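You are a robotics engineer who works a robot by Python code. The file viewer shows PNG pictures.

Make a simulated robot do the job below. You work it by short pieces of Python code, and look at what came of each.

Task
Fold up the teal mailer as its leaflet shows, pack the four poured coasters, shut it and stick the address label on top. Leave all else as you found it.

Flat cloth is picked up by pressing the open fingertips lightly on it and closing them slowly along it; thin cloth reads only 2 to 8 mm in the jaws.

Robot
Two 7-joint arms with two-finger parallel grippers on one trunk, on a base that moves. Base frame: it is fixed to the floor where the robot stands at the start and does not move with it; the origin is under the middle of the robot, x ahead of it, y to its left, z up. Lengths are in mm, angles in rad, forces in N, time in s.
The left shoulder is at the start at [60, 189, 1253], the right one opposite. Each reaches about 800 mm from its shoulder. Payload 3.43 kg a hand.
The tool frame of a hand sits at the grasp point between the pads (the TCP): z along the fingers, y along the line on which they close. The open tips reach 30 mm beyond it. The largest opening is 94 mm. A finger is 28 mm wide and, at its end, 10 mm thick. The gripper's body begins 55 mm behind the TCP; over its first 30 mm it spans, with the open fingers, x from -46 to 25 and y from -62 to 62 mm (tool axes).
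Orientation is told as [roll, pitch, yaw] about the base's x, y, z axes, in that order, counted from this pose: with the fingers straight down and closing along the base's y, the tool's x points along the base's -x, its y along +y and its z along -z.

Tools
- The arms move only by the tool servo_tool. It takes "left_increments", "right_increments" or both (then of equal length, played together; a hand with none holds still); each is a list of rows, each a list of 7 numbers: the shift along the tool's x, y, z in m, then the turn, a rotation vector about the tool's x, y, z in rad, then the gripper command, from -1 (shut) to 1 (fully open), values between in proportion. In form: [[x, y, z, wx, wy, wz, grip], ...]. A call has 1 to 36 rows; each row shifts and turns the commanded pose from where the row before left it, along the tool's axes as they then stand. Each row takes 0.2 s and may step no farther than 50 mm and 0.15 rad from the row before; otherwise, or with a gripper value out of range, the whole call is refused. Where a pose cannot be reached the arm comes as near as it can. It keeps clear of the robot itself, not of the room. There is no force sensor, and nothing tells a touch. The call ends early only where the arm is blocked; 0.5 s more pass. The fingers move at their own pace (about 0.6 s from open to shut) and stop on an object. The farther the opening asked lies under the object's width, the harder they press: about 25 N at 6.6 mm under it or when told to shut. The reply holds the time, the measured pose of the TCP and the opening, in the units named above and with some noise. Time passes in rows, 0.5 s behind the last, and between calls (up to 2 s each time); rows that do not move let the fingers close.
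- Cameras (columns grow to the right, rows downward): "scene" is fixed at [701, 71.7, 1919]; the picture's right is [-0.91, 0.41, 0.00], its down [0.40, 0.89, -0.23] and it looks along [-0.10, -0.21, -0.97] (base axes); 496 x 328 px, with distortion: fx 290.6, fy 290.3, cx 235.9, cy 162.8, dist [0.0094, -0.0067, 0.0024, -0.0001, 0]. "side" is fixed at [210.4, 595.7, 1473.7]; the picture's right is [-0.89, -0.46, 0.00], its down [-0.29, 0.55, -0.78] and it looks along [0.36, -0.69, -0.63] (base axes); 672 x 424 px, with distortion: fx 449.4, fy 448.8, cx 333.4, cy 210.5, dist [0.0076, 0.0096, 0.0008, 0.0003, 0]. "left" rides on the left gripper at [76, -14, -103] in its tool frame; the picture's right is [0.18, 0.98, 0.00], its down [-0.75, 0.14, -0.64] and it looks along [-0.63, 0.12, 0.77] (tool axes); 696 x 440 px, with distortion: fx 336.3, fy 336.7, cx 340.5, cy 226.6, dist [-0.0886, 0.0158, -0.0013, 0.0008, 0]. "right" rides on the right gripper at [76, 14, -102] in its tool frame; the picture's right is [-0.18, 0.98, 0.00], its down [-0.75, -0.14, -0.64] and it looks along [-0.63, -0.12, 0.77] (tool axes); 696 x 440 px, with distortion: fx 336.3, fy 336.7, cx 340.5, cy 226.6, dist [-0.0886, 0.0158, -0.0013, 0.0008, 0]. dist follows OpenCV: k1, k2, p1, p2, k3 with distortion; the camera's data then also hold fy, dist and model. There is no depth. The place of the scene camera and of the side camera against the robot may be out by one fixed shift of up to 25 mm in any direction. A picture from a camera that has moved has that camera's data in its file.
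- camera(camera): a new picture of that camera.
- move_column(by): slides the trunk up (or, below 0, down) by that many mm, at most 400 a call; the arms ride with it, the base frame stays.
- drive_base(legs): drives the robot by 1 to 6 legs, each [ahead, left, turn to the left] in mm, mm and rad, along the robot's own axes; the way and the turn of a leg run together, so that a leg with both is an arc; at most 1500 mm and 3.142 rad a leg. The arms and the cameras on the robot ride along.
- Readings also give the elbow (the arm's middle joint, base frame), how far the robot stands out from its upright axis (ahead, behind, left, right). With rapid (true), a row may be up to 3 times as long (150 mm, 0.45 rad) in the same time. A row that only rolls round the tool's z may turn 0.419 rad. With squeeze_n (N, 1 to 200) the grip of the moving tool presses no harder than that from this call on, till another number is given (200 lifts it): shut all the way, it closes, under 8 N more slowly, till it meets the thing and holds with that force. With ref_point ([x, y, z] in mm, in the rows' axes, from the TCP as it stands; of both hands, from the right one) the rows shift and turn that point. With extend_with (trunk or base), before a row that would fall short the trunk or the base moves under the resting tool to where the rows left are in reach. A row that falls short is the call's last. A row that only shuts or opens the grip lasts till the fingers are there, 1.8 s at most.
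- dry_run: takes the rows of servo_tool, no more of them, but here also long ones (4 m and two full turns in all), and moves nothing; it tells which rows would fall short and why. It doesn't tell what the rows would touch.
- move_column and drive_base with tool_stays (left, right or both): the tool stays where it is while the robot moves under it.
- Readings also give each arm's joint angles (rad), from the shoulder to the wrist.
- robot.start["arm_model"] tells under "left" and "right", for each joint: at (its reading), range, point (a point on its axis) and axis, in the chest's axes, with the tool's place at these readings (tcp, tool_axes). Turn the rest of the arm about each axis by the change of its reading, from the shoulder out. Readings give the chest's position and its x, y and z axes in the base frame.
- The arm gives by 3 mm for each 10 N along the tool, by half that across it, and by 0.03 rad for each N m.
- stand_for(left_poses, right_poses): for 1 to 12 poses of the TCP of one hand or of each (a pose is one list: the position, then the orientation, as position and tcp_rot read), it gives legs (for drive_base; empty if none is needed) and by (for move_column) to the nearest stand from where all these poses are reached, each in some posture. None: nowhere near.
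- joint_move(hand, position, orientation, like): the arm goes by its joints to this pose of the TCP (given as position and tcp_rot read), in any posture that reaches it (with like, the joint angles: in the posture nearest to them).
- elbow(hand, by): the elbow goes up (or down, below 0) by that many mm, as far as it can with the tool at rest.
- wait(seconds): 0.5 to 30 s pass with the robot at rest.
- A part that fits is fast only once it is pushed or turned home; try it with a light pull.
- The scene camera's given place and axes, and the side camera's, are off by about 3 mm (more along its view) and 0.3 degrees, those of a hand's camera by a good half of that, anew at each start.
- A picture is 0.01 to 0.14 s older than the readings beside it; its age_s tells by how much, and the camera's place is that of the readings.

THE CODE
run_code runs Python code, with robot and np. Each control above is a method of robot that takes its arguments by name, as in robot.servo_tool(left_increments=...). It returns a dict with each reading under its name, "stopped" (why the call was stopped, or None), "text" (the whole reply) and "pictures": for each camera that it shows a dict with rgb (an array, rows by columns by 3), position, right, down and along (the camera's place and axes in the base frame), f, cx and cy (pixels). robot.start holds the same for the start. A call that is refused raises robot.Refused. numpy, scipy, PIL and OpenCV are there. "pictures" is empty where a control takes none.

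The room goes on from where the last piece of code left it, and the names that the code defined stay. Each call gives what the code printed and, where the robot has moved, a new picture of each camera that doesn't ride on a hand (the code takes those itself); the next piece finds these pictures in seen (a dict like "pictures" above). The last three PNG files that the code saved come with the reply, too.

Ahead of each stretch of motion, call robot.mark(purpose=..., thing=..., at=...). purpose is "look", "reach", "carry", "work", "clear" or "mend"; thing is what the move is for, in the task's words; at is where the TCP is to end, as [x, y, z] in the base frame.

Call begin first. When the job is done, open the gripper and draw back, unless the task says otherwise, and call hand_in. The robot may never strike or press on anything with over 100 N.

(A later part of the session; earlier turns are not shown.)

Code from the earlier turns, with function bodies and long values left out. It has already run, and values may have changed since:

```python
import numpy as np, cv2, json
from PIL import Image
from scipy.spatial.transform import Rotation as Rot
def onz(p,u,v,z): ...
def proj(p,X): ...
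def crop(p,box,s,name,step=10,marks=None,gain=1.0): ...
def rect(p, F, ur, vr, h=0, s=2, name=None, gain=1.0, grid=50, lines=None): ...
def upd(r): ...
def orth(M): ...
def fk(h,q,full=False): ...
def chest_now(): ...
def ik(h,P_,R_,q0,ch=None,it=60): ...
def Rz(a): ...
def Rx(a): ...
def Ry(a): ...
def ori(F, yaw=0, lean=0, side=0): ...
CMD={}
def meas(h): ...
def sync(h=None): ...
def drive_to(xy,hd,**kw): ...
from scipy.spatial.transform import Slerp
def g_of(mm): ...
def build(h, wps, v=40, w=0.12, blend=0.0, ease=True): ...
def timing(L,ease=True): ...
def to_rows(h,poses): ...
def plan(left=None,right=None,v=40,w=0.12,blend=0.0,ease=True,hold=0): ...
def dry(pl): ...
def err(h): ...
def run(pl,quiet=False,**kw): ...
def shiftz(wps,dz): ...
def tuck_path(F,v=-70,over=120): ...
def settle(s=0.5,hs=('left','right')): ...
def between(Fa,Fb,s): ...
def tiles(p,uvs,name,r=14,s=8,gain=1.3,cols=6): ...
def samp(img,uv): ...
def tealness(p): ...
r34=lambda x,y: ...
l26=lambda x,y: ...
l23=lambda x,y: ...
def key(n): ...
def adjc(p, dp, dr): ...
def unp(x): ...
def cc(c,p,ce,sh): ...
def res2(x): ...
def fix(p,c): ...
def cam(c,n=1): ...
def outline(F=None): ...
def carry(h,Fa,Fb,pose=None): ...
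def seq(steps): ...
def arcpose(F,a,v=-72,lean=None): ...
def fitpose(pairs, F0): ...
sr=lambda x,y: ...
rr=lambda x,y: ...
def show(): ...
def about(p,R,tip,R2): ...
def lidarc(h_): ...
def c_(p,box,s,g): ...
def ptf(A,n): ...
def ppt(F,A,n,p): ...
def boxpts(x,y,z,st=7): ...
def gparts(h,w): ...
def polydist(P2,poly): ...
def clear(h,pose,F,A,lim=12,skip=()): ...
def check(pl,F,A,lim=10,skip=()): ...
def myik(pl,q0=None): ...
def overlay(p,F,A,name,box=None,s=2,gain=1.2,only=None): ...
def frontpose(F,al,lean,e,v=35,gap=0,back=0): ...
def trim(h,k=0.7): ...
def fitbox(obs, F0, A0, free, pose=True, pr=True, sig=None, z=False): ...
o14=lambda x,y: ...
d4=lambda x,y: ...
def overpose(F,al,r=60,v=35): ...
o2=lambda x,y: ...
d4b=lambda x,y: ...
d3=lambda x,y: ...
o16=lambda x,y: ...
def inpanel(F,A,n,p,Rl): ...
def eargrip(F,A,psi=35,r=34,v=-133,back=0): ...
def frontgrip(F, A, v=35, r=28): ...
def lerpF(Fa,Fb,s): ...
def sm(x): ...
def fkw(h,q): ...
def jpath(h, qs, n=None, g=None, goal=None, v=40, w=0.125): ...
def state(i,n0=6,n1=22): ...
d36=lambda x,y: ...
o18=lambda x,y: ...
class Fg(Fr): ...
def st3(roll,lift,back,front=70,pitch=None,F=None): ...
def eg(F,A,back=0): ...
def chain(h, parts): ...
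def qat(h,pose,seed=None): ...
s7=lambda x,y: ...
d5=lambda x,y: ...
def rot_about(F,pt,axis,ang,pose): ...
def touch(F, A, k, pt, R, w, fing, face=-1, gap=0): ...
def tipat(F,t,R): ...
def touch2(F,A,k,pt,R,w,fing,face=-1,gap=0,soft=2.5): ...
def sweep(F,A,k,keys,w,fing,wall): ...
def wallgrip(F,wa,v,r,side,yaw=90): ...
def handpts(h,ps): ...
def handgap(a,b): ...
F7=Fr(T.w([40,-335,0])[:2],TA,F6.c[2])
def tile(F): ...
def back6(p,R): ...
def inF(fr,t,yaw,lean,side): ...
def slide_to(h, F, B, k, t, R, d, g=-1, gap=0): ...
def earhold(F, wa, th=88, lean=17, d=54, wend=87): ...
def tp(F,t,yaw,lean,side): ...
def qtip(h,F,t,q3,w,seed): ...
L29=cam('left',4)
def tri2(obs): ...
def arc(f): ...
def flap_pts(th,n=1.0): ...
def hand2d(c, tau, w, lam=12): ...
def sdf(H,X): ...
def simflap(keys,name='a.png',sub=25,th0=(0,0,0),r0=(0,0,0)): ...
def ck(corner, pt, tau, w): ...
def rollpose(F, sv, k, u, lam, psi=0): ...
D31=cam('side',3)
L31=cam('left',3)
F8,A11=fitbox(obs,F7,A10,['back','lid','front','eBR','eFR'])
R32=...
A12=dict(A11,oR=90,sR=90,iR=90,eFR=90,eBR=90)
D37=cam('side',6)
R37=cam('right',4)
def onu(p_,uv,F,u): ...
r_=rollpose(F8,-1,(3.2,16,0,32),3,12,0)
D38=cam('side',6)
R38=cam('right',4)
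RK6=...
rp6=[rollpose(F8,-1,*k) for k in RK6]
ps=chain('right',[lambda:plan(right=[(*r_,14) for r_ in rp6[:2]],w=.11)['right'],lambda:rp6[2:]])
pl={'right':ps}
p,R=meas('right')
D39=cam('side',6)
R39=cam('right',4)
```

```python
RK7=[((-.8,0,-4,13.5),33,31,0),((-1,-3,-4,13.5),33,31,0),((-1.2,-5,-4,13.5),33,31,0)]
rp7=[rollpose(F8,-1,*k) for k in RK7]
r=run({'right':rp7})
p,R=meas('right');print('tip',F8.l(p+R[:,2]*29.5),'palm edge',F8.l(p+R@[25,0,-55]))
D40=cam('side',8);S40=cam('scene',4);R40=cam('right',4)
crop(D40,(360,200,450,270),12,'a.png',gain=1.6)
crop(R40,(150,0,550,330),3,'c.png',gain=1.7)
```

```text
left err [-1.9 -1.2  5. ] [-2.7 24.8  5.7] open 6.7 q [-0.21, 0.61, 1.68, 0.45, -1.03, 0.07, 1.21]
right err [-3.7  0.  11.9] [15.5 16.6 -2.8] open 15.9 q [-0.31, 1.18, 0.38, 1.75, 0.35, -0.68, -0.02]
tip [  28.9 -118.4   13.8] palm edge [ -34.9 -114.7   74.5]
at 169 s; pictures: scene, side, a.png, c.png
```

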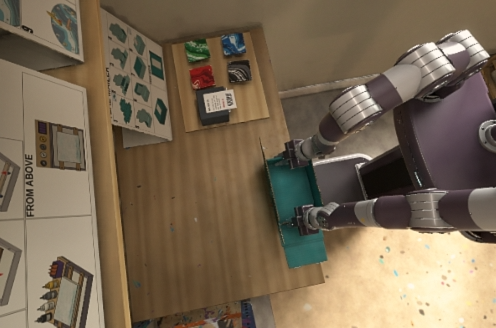

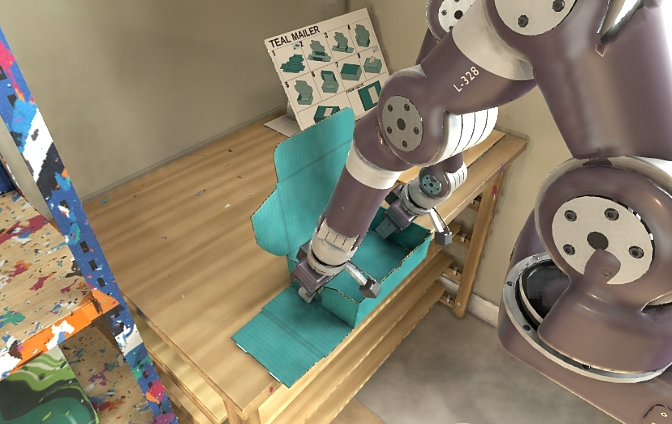

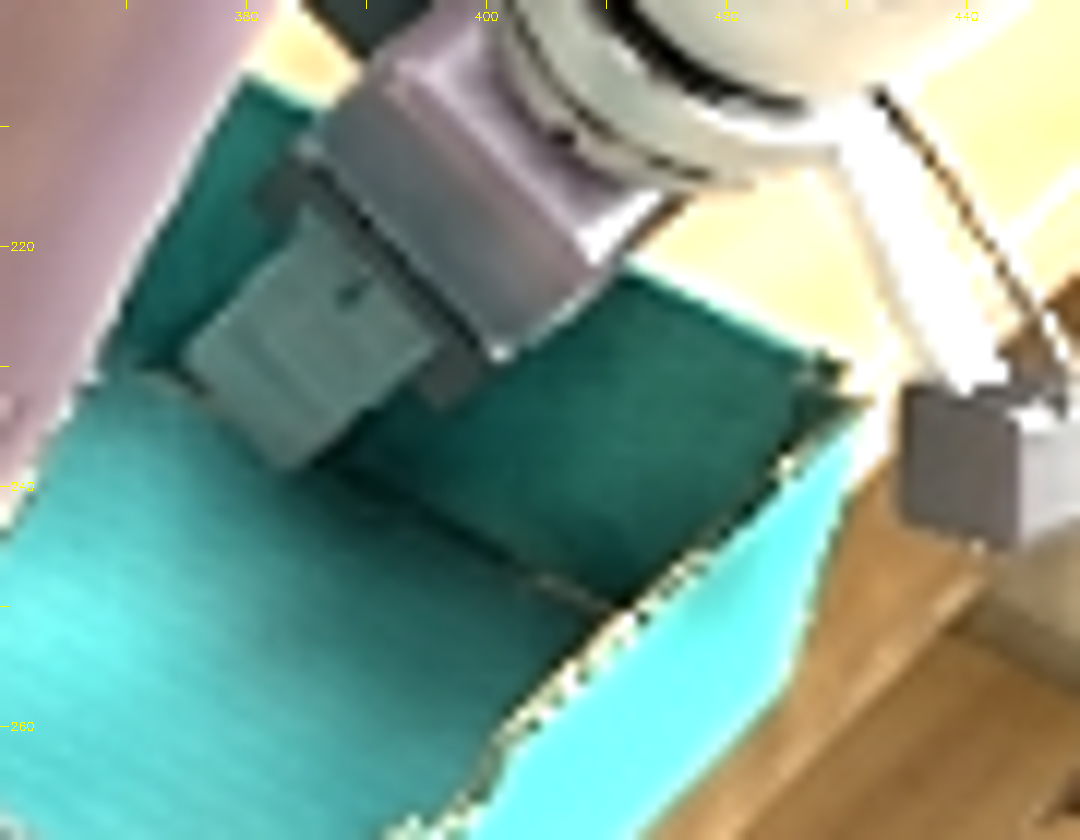

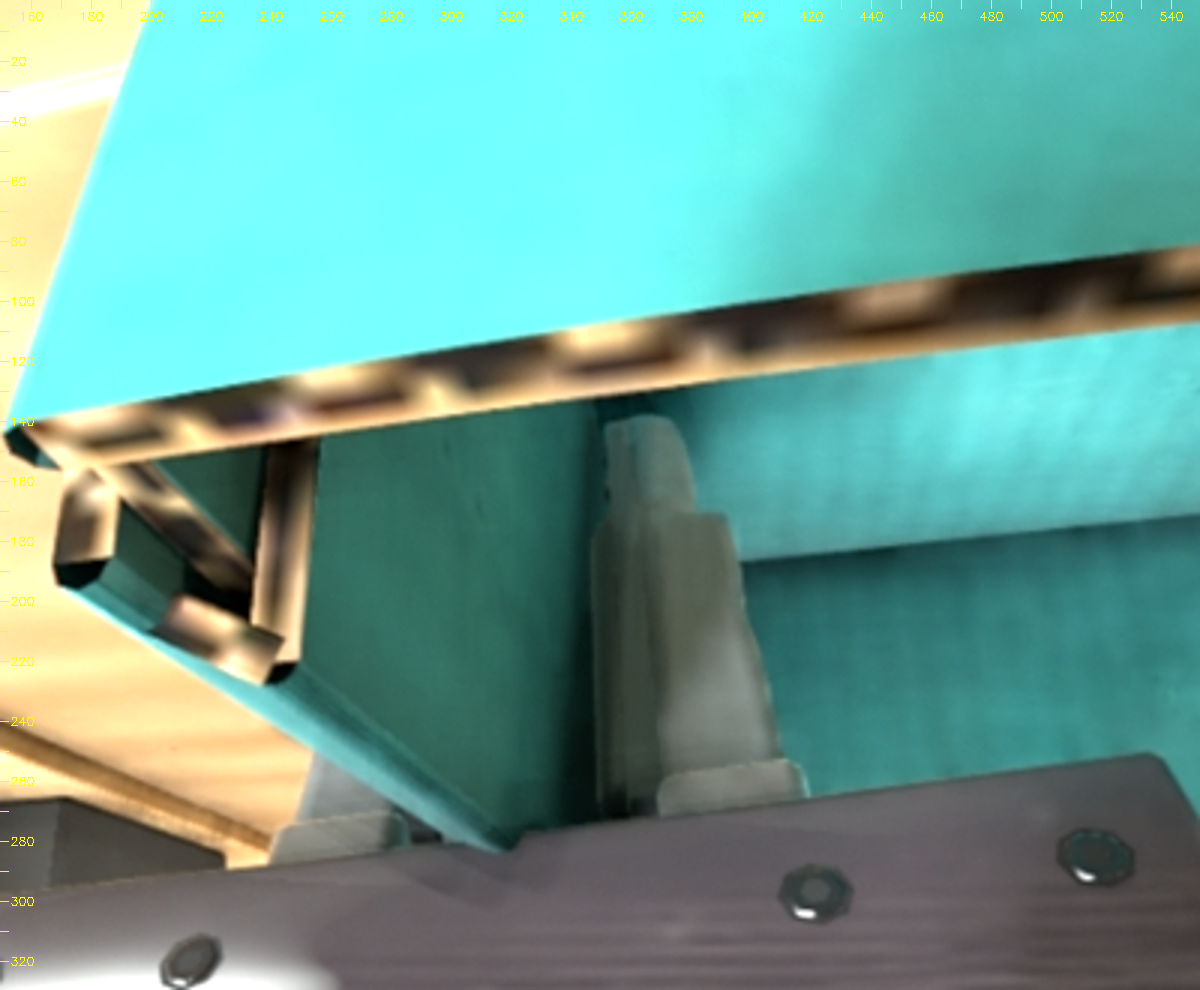

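```python
print('cam',F8.l(R40['position']))
for nm,uv,u in[('front top outer',(160,140),-82),('front top inner',(180,154),-80),('front top inner',(550,108),-80),('outer top o',(168,188),-78),('outer top i',(188,186),-78),('outer lower',(181,157),-78),('strip a',(204,204),-73),('strip b',(240,220),-73),('inner top i',(250,221),-72.5),('inner top o',(234,205),-72.5),('inner low i',(256,146),-72.2),('inner low o',(238,148),-72.2),('ear top',(192,156),-79),('ear top',(228,190),-72)]:
    print(nm,onu(R40,uv,F8,u))
for uv in[(398,187),(550,172)]: print('back crease',F8.l(onz(R40,*uv,F8.c[2])))
# vanishing point of the top edges
def line3(p_,a,b):
    o=p_['position'];n=np.cross(onz(p_,*a,700)-o,onz(p_,*b,700)-o);return n/np.linalg.norm(n)
n=line3(R40,(243,226),(318,282));print('top edge plane normal in box',F8.R.T@n)
crop(R40,(145,125,275,240),9,'a.png',gain=1.3)
crop(L31,(400,0,696,300),3,'b.png',gain=1.0)
```

```text
cam [-103.   -97.5   87.2]
front top outer [ -82.  -115.9   70.2]
front top inner [ -80.  -115.2   70.5]
front top inner [-80.  -84.   70.5]
outer top o [ -78.  -117.5   72.7]
outer top i [ -78.  -115.4   72.7]
outer lower [ -78.  -116.6   69.4]
strip a [ -73.  -116.7   72.2]
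strip b [ -73.  -112.3   74.5]
inner top i [ -72.5 -111.4   74.5]
inner top o [ -72.5 -113.4   72.5]
inner low i [ -72.2 -111.5   65.2]
inner low o [ -72.2 -113.7   65.2]
ear top [ -79.  -114.7   70.2]
ear top [ -72.  -114.5   70.4]
back crease [ 76.4 -89.4   0. ]
back crease [76.  -3.6  0. ]
top edge plane normal in box [ 0.  -0.6  0.8]
at 169 s; pictures: a.png, b.png
```

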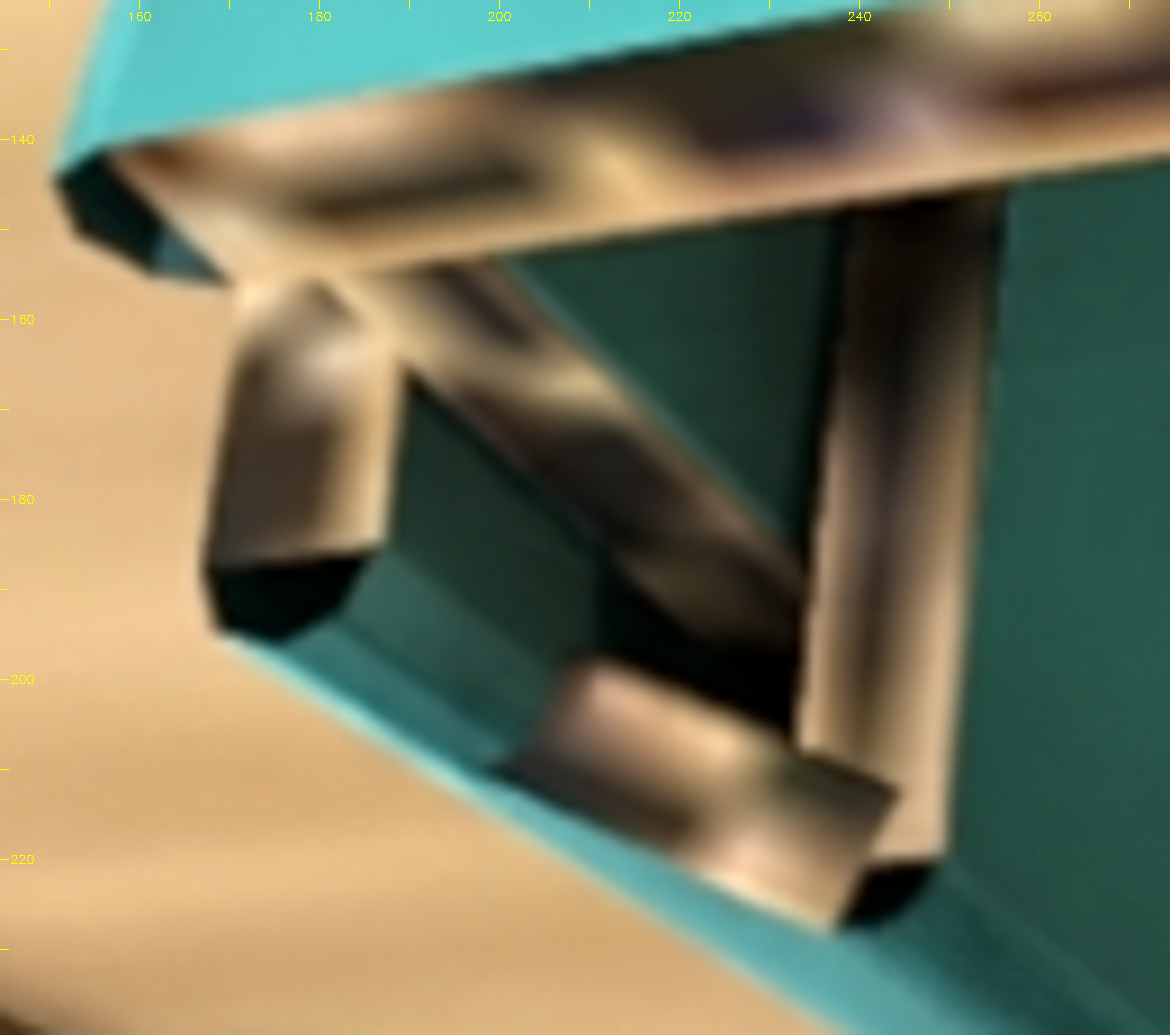

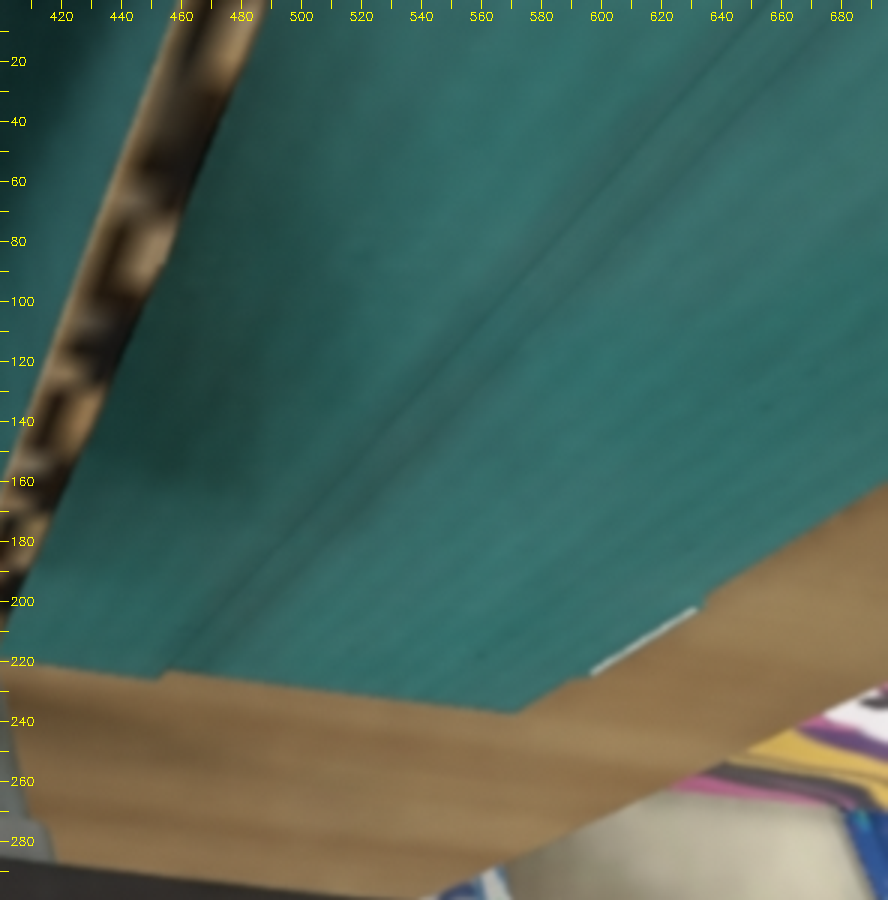

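```python
im=rect(L29,F7,(10,85),(100,280),0,7,None,gain=1.5,grid=0)
for v in range(100,281,5):
    x=int((280-v)*7);cv2.line(im,(x,0),(x,8 if v%10 else 16),(255,255,0),1)
    if v%10==0: cv2.putText(im,str(v),(x-14,30),0,.45,(255,255,0),1)
Image.fromarray(im).save('a.png')
g=rect(L29,F7,(-20,20),(100,280),0,10,None,grid=0).astype(float)[...,1].mean(0);vv=280-np.arange(len(g))/10
from scipy.ndimage import gaussian_filter1d as gf
d=gf(g,4)-gf(g,30)
for lo,hi in((113,120),(186,193),(193,200)): m=(vv>lo)&(vv<hi);print('crease',vv[m][np.argmin(d[m])],d[m].min().round(2))
for ur in((-15,15),(33,47)):
    im=rect(L29,F7,ur,(255,280),0,10,None,grid=0).astype(float).mean(0);print(ur,[(round(280-i/10,1),*im[i].round().astype(int).tolist()) for i in range(50,160,6)])
crop(L29,(560,150,630,230),12,'b.png',gain=1.4)
crop(R32,(520,0,600,110),9,'c.png',gain=1.0)
```

```text
crease 118.69999999999999 -2.5
crease 190.6 -4.18
crease 197.6 -3.69
(-15, 15) [(275.0, 116, 92, 63), (274.4, 113, 90, 61), (273.8, 109, 87, 59), (273.2, 105, 83, 57), (272.6, 101, 80, 54), (272.0, 98, 78, 53), (271.4, 96, 76, 52), (270.8, 92, 74, 51), (270.2, 86, 73, 52), (269.6, 78, 75, 58), (269.0, 69, 80, 68), (268.4, 62, 88, 80), (267.8, 56, 94, 89), (267.2, 52, 96, 92), (266.6, 51, 97, 94), (266.0, 50, 98, 94), (265.4, 50, 98, 94), (264.8, 50, 98, 94), (264.2, 50, 98, 94)]
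(33, 47) [(275.0, 110, 89, 62), (274.4, 107, 87, 61), (273.8, 104, 84, 59), (273.2, 99, 82, 58), (272.6, 93, 79, 58), (272.0, 89, 81, 63), (271.4, 103, 101, 86), (270.8, 134, 136, 124), (270.2, 152, 160, 150), (269.6, 135, 150, 142), (269.0, 96, 120, 114), (268.4, 64, 97, 93), (267.8, 52, 92, 89), (267.2, 50, 94, 90), (266.6, 50, 95, 91), (266.0, 49, 95, 92), (265.4, 50, 96, 92), (264.8, 50, 96, 93), (264.2, 50, 97, 93)]
at 169 s; pictures: a.png, b.png, c.png
```

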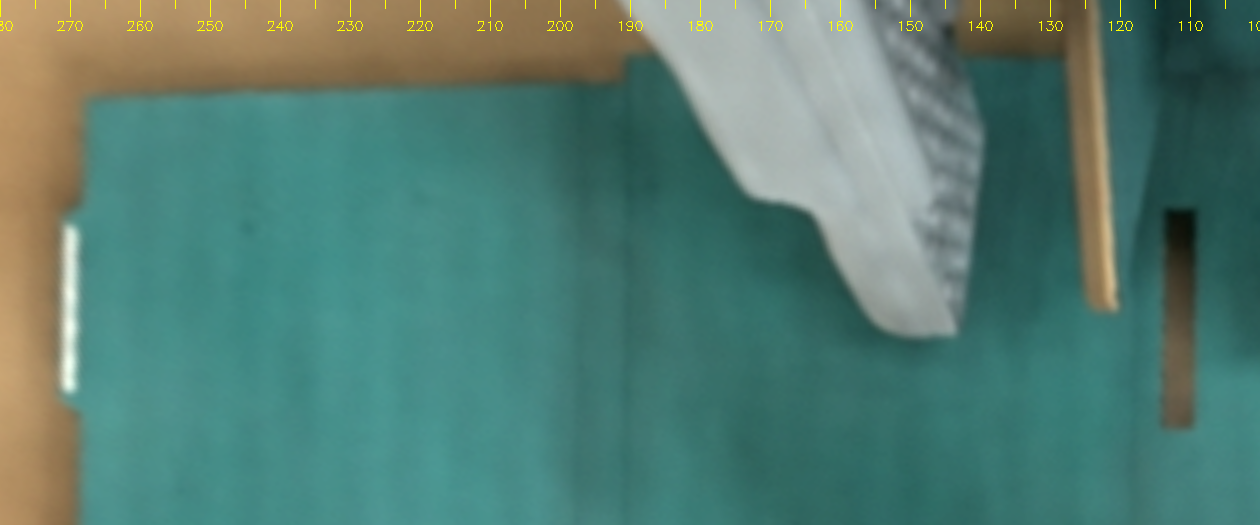

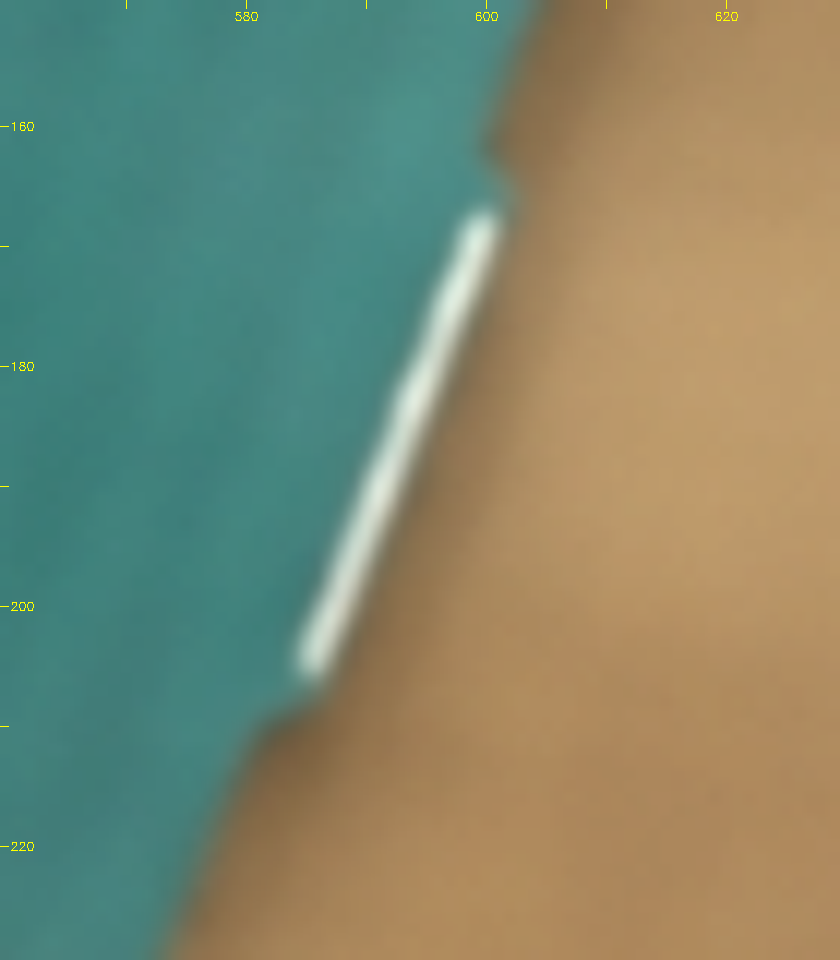

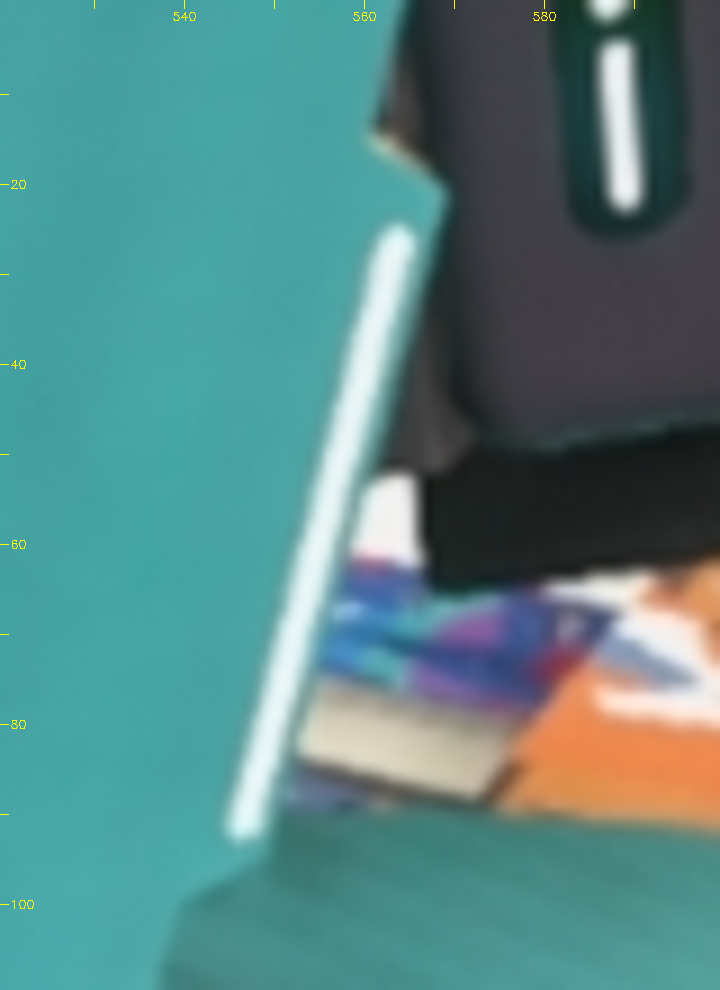

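```python
p,R=meas('left')
robot.mark(purpose='clear',thing='back-left ear of the mailer',at=(p+[0,0,6]).tolist())
r=run({'left':[(CMD['left'][0]+[0,0,3],CMD['left'][1],g_of(26)),(CMD['left'][0]+[0,0,11],CMD['left'][1],g_of(26))]})
p,R=meas('right');print('tip',F8.l(p+R[:,2]*29.5),'palm edge',F8.l(p+R@[25,0,-55]))
D41=cam('side',8);S41=cam('scene',4);R41=cam('right',4);L41=cam('left',3)
crop(D41,(360,200,450,270),12,'a.png',gain=1.6)
crop(R41,(150,0,550,330),3,'c.png',gain=1.7)
overlay(D41,F8,A12,'b.png',box=(220,90,480,400),s=3.3)
```

```text
left err [-0.6 -0.2  2.4] [ 9.5 29.8 -3.2] open 25.7 q [-0.21, 0.57, 1.66, 0.51, -1.03, 0.08, 1.19]
right err [-3.8  0.  11.6] [15.5 16.6 -3.8] open 15.9 q [-0.31, 1.18, 0.38, 1.75, 0.35, -0.68, -0.02]
tip [  28.8 -118.4   13.5] palm edge [ -35.  -114.7   74.2]
at 170 s; pictures: scene, side, a.png, c.png, b.png
```

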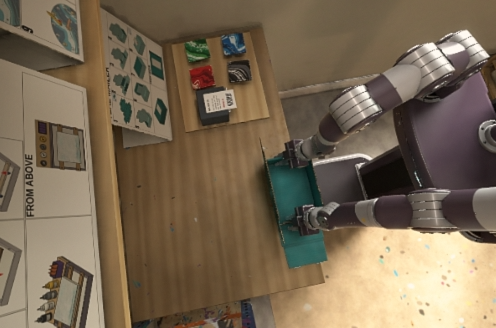

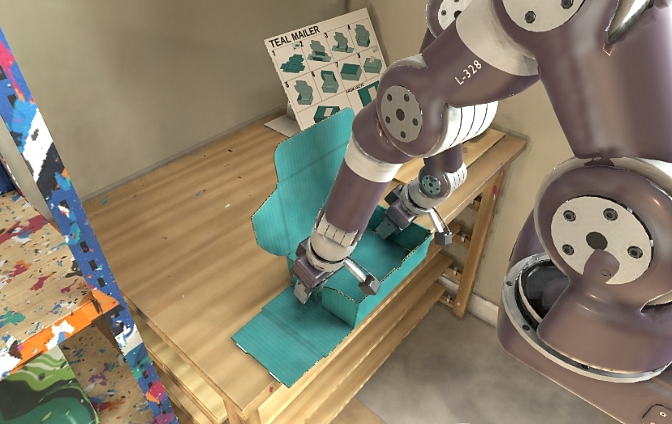

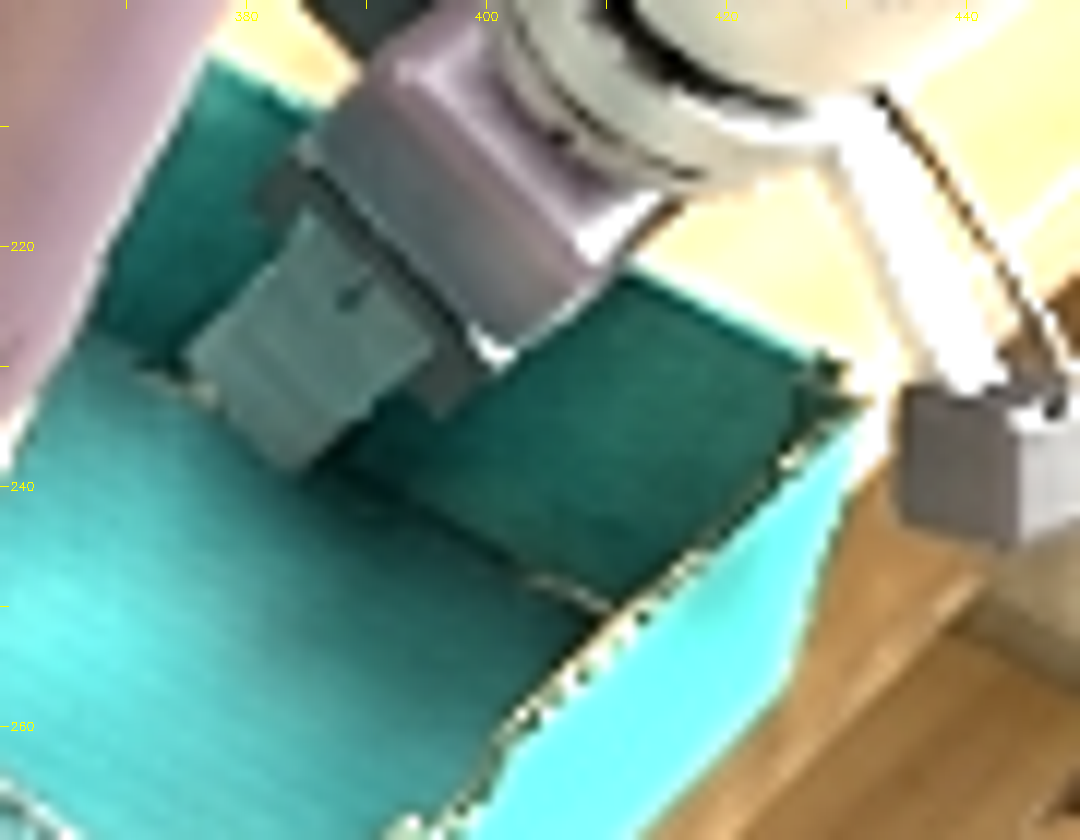

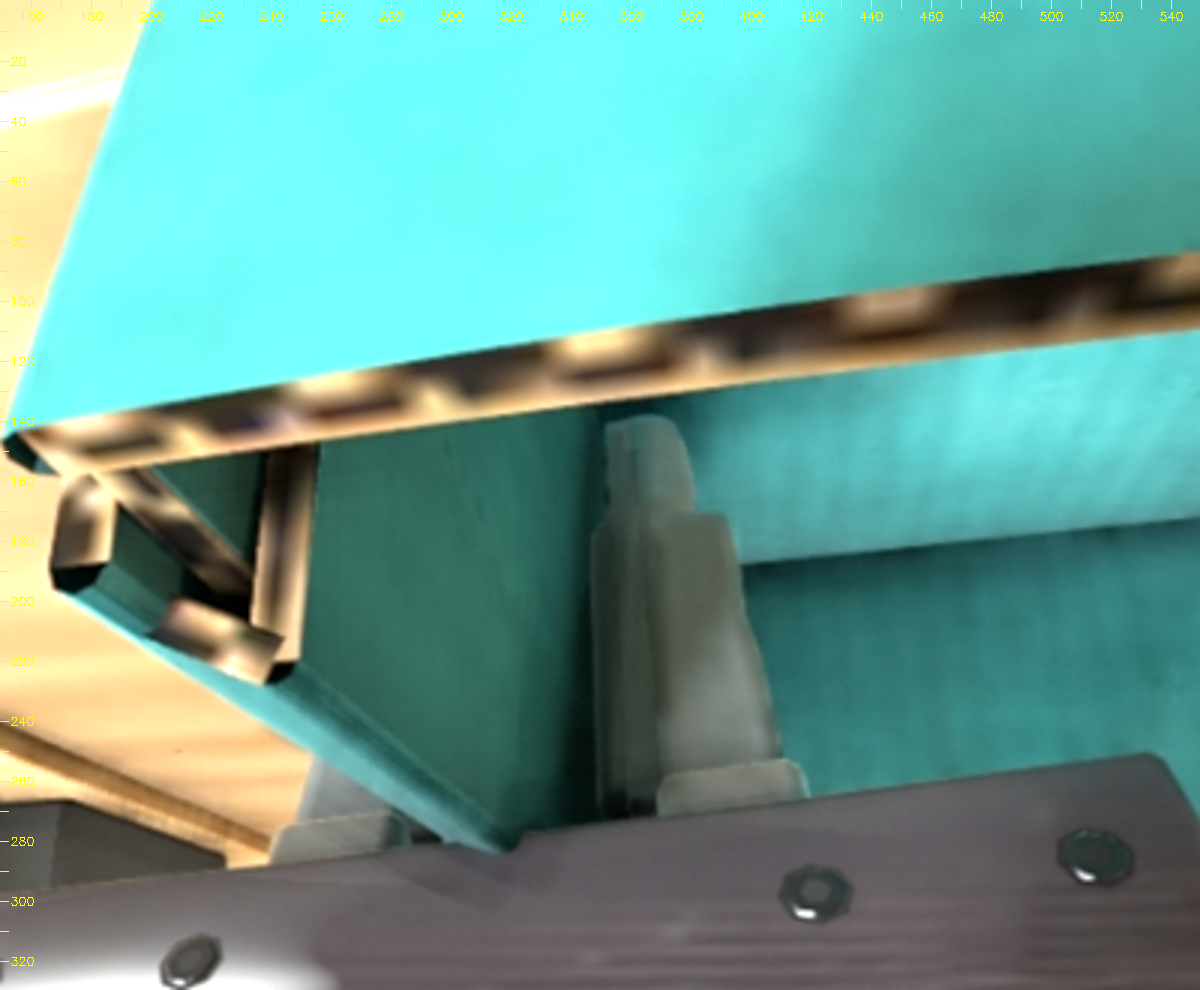

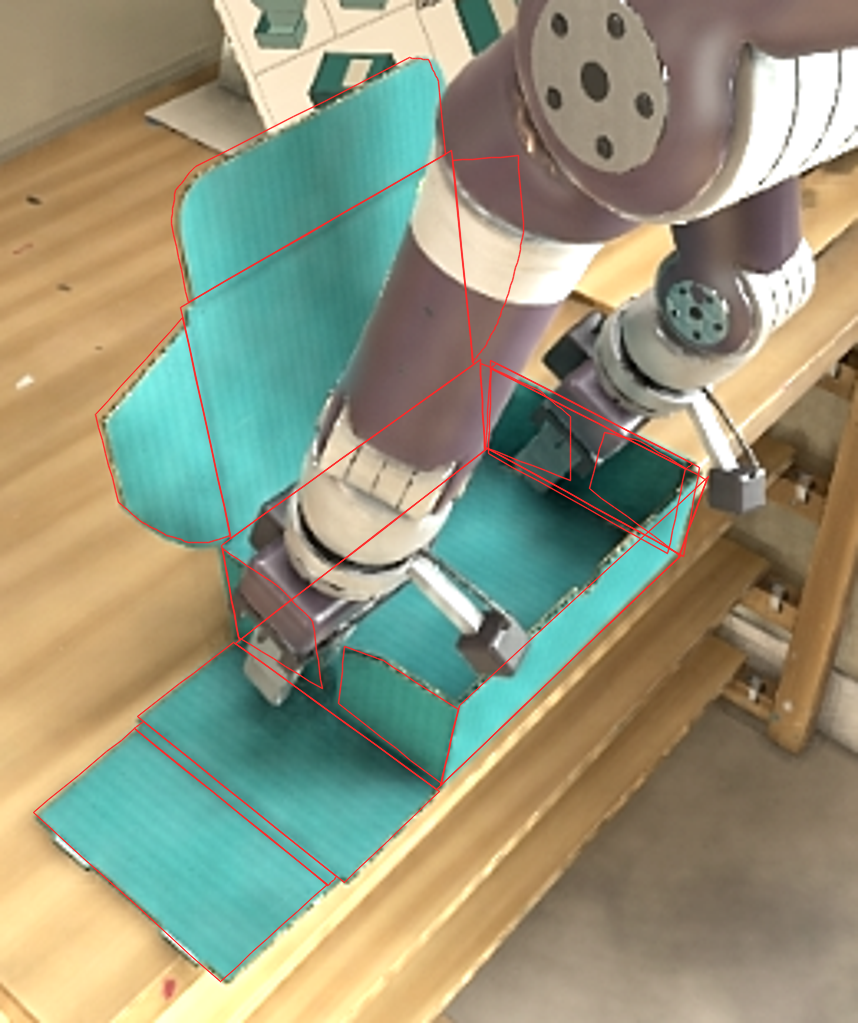

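```python
c=CMD['right']
robot.mark(purpose='work',thing='right side wall of the mailer (press the tabs into their slots)',at=(c[0]+[0,0,-3]).tolist())
r=run({'right':[(c[0],c[1],g_of(20)),(c[0]+[0,0,-3],c[1],g_of(20))]})
p,R=meas('right');print('tip',F8.l(p+R[:,2]*29.5),'palm edge',F8.l(p+R@[25,0,-55]))
D42=cam('side',8);R42=cam('right',4);L42=cam('left',3)
crop(D42,(360,200,450,270),12,'a.png',gain=1.6)
crop(R42,(150,0,550,330),3,'c.png',gain=1.7)
crop(L42,(0,0,696,440),1.6,'b.png',gain=1.5,step=0)
```

```text
left err [-0.7 -0.3  2.4] [ 9.5 29.8 -3.2] open 25.7 q [-0.21, 0.57, 1.67, 0.51, -1.03, 0.08, 1.19]
right err [-2.4  0.  11.2] [16.6 21.5 -0.8] open 19.6 q [-0.31, 1.18, 0.38, 1.75, 0.34, -0.68, -0.02]
tip [  30. -118.   10.] palm edge [ -33.4 -114.4   71. ]
at 171 s; pictures: scene, side, a.png, c.png, b.png
```

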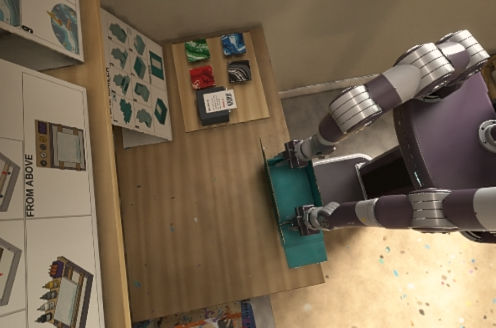

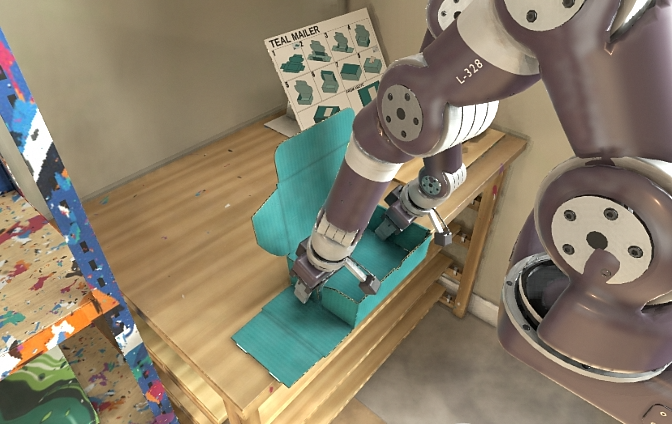

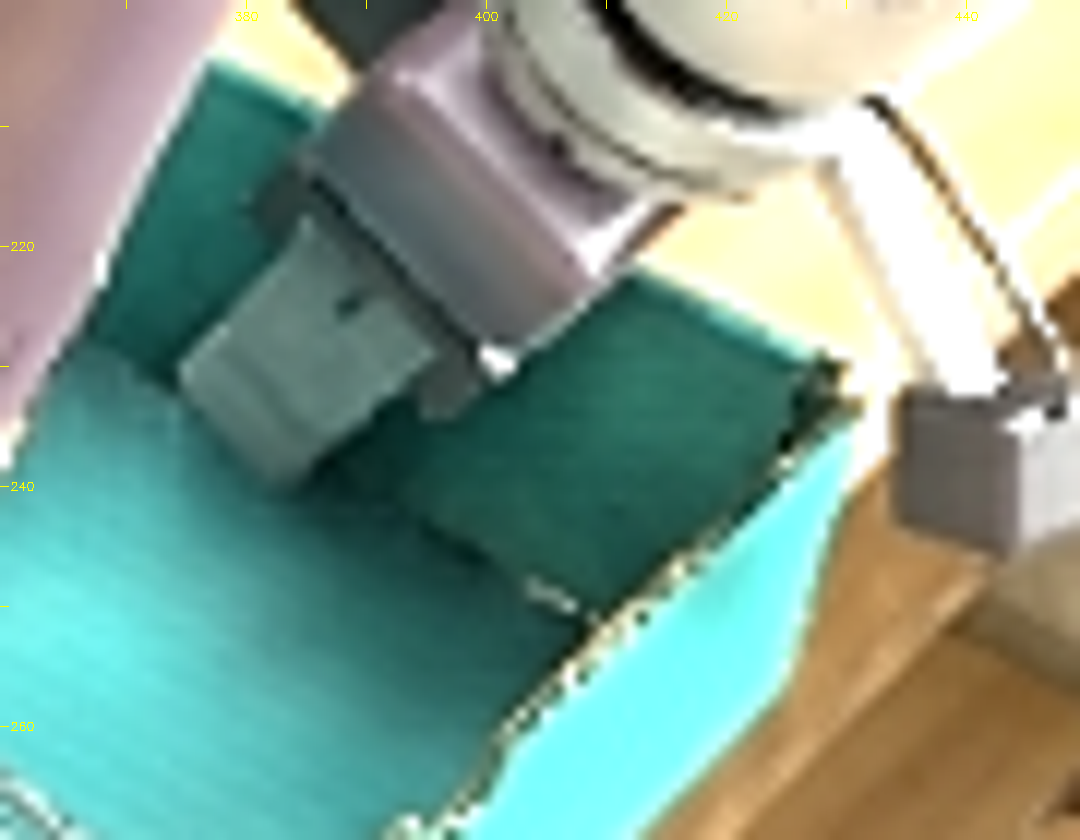

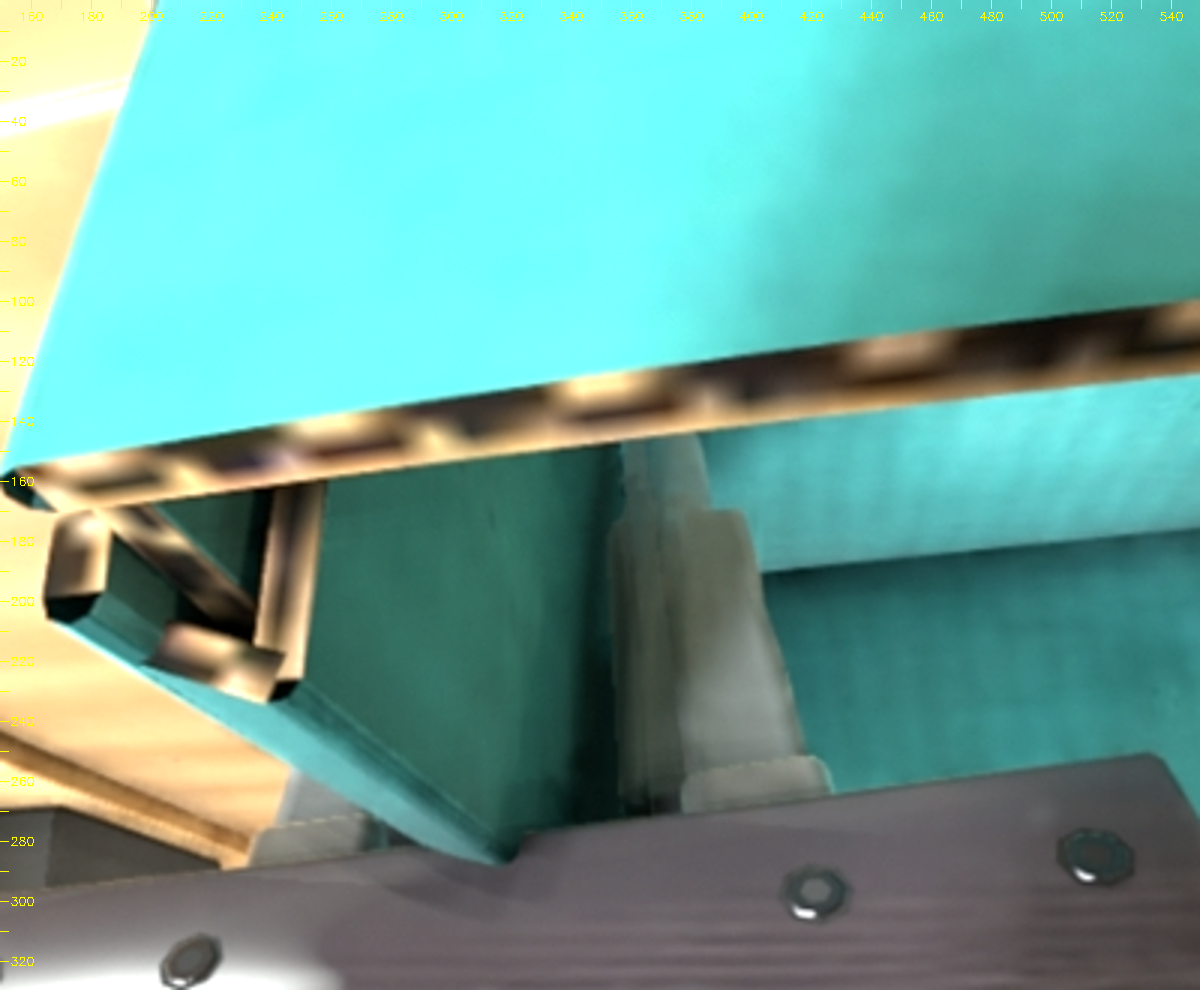

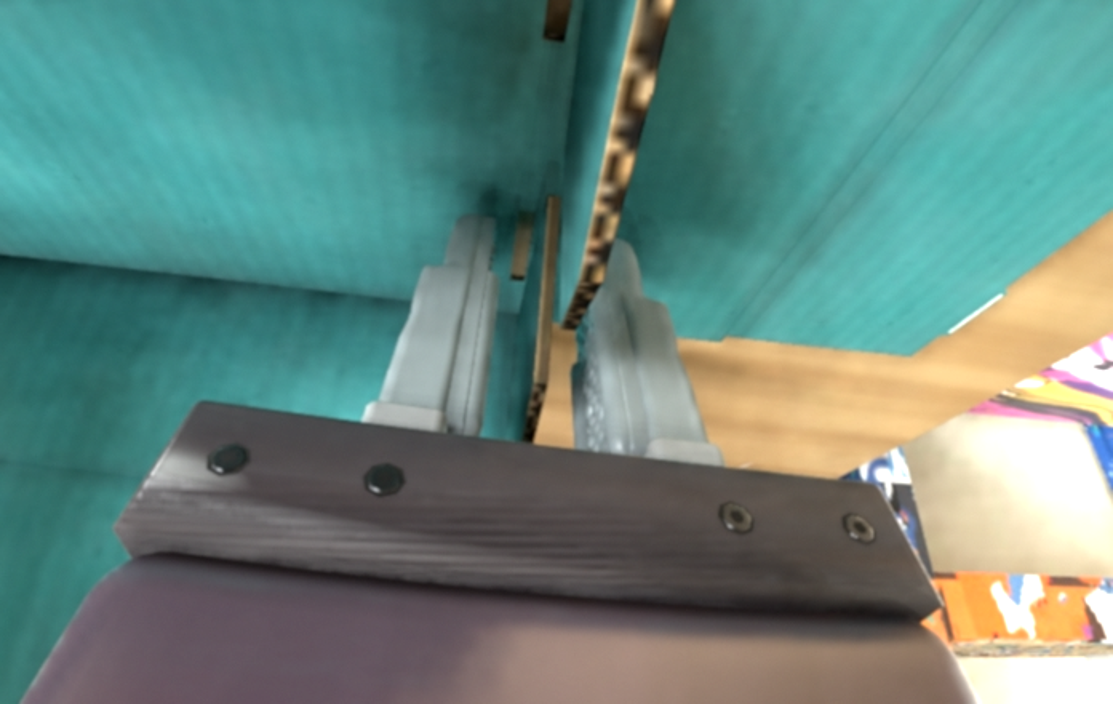

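```python
r_=rollpose(F8,-1,(2.5,15,-1,30),28,27,0)
robot.mark(purpose='work',thing='right side wall of the mailer (check that the tabs hold)',at=r_[0].tolist())
c=CMD['right'];r=run({'right':[(c[0]+[0,0,14],c[1],g_of(20)),r_]})
p,R=meas('right');print('tip',F8.l(p+R[:,2]*29.5),'palm edge',F8.l(p+R@[25,0,-55]))
D43=cam('side',8);R43=cam('right',4);S43=cam('scene',4)
crop(D43,(360,200,450,270),12,'a.png',gain=1.6)
crop(R43,(150,0,550,330),3,'c.png',gain=1.7)
```

```text
left err [-0.8 -1.1  2.9] [10.1 31.7 -3.2] open 25.7 q [-0.21, 0.56, 1.67, 0.51, -1.03, 0.08, 1.19]
right err [-0.4 -1.5  2.1] [ 7.8 -3.9  0.8] open 30.0 q [-0.28, 1.12, 0.39, 1.79, 0.25, -0.62, 0.05]
tip [  28.  -115.7   23.4] palm edge [ -32.7 -115.2   87.3]
at 172 s; pictures: scene, side, a.png, c.png
```

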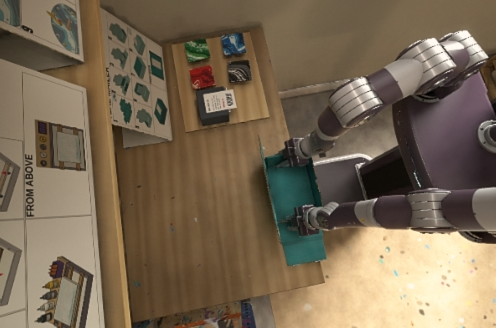

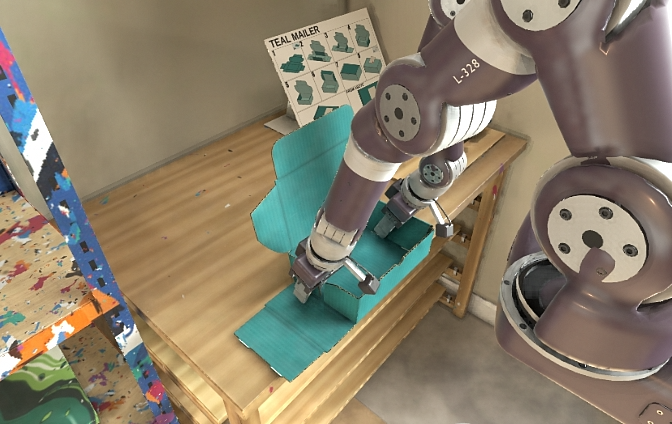

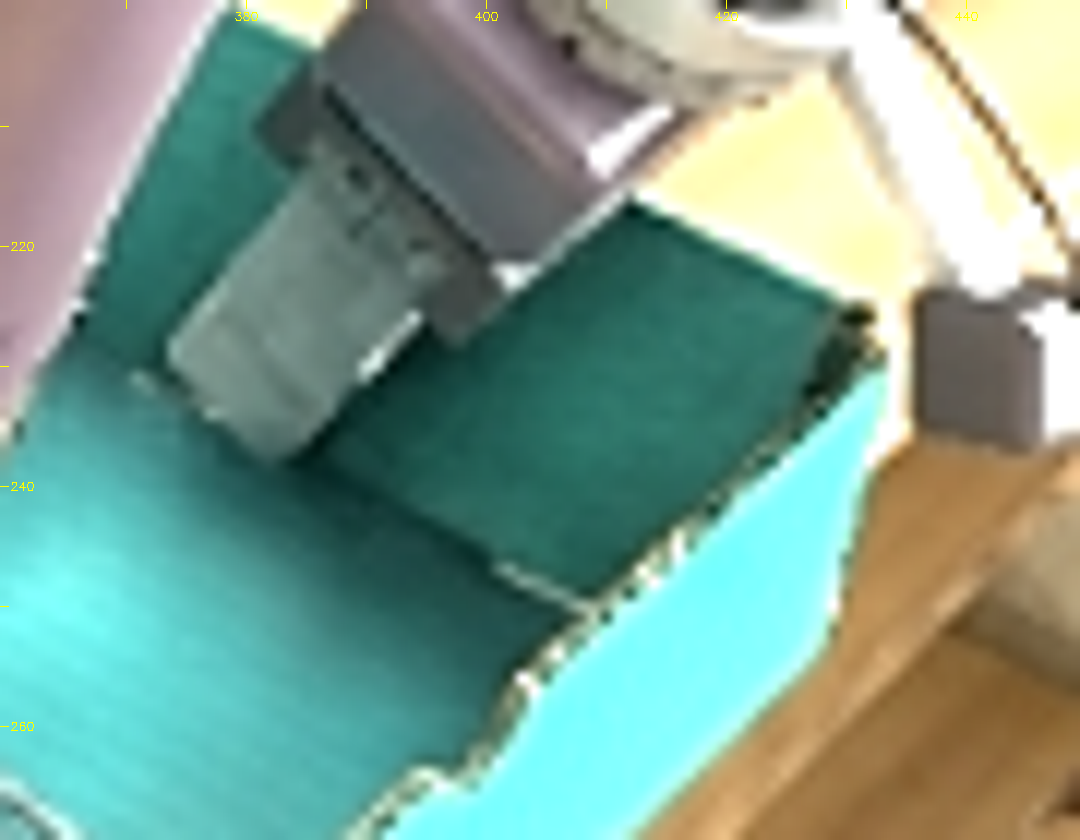

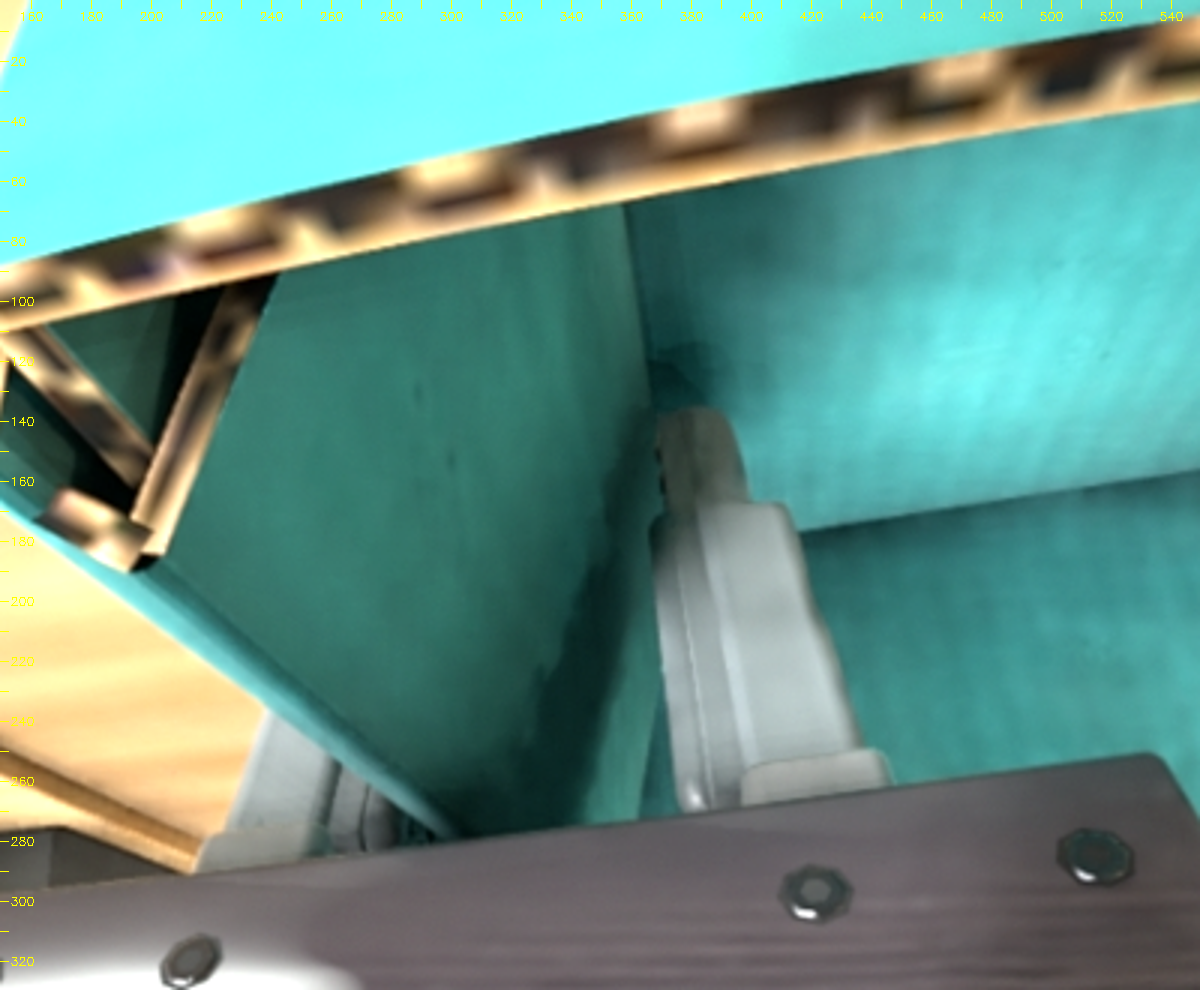

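```python
def strip(p_,F,u,vv=-111.5):
    U,H=np.meshgrid(np.arange(-62,76,.125),np.arange(16,-14,-.125));X=F.w(np.stack([-U.ravel()+14,np.full(U.size,vv),H.ravel()],1));uv=proj(p_,X)
    return cv2.remap(np.clip(np.asarray(p_['rgb'],float)*1.7,0,255).astype(np.uint8),uv[:,0].reshape(U.shape).astype('f4'),uv[:,1].reshape(U.shape).astype('f4'),cv2.INTER_CUBIC)
ims=[]
for nm,p_ in(('31',D31),('37',D37),('39',D39),('41',D41),('42',D42)):
    im=strip(p_,F8,0);cv2.line(im,(0,128),(40,128),(255,0,0),1);cv2.line(im,(560,128),(600,128),(255,0,0),1);cv2.putText(im,nm,(5,20),0,.6,(255,255,0),1);ims.append(im)
Image.fromarray(np.vstack(ims)).save('a.png')
for nm,p_,pts in(('41',R41,[(204,205),(240,221),(177,189),(170,157)]),('42',R42,[(204,214),(240,226),(175,198),(170,169)])):
    print(nm,F8.l(p_['position']),[onu(p_,uv,F8,u).round(2).tolist() for uv,u in zip(pts,(-73,-73,-78,-80))])
Image.fromarray(np.hstack([np.array(Image.fromarray(np.clip(np.asarray(p_['rgb'],float)*1.3,0,255).astype(np.uint8)).crop((145,130,275,245)).resize((650,575),Image.BICUBIC)) for p_ in(R41,R42)])).save('b.png')
```

```text
41 [-102.9  -97.3   87.1] [[-73.0, -116.55, 72.25], [-73.0, -112.21, 74.5], [-78.0, -116.38, 72.77], [-80.0, -116.11, 70.56]]
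42 [-103.4  -97.2   86.2] [[-73.0, -116.46, 72.03], [-73.0, -112.13, 73.81], [-78.0, -116.57, 72.4], [-80.0, -116.05, 70.47]]
at 172 s; pictures: a.png, b.png
```

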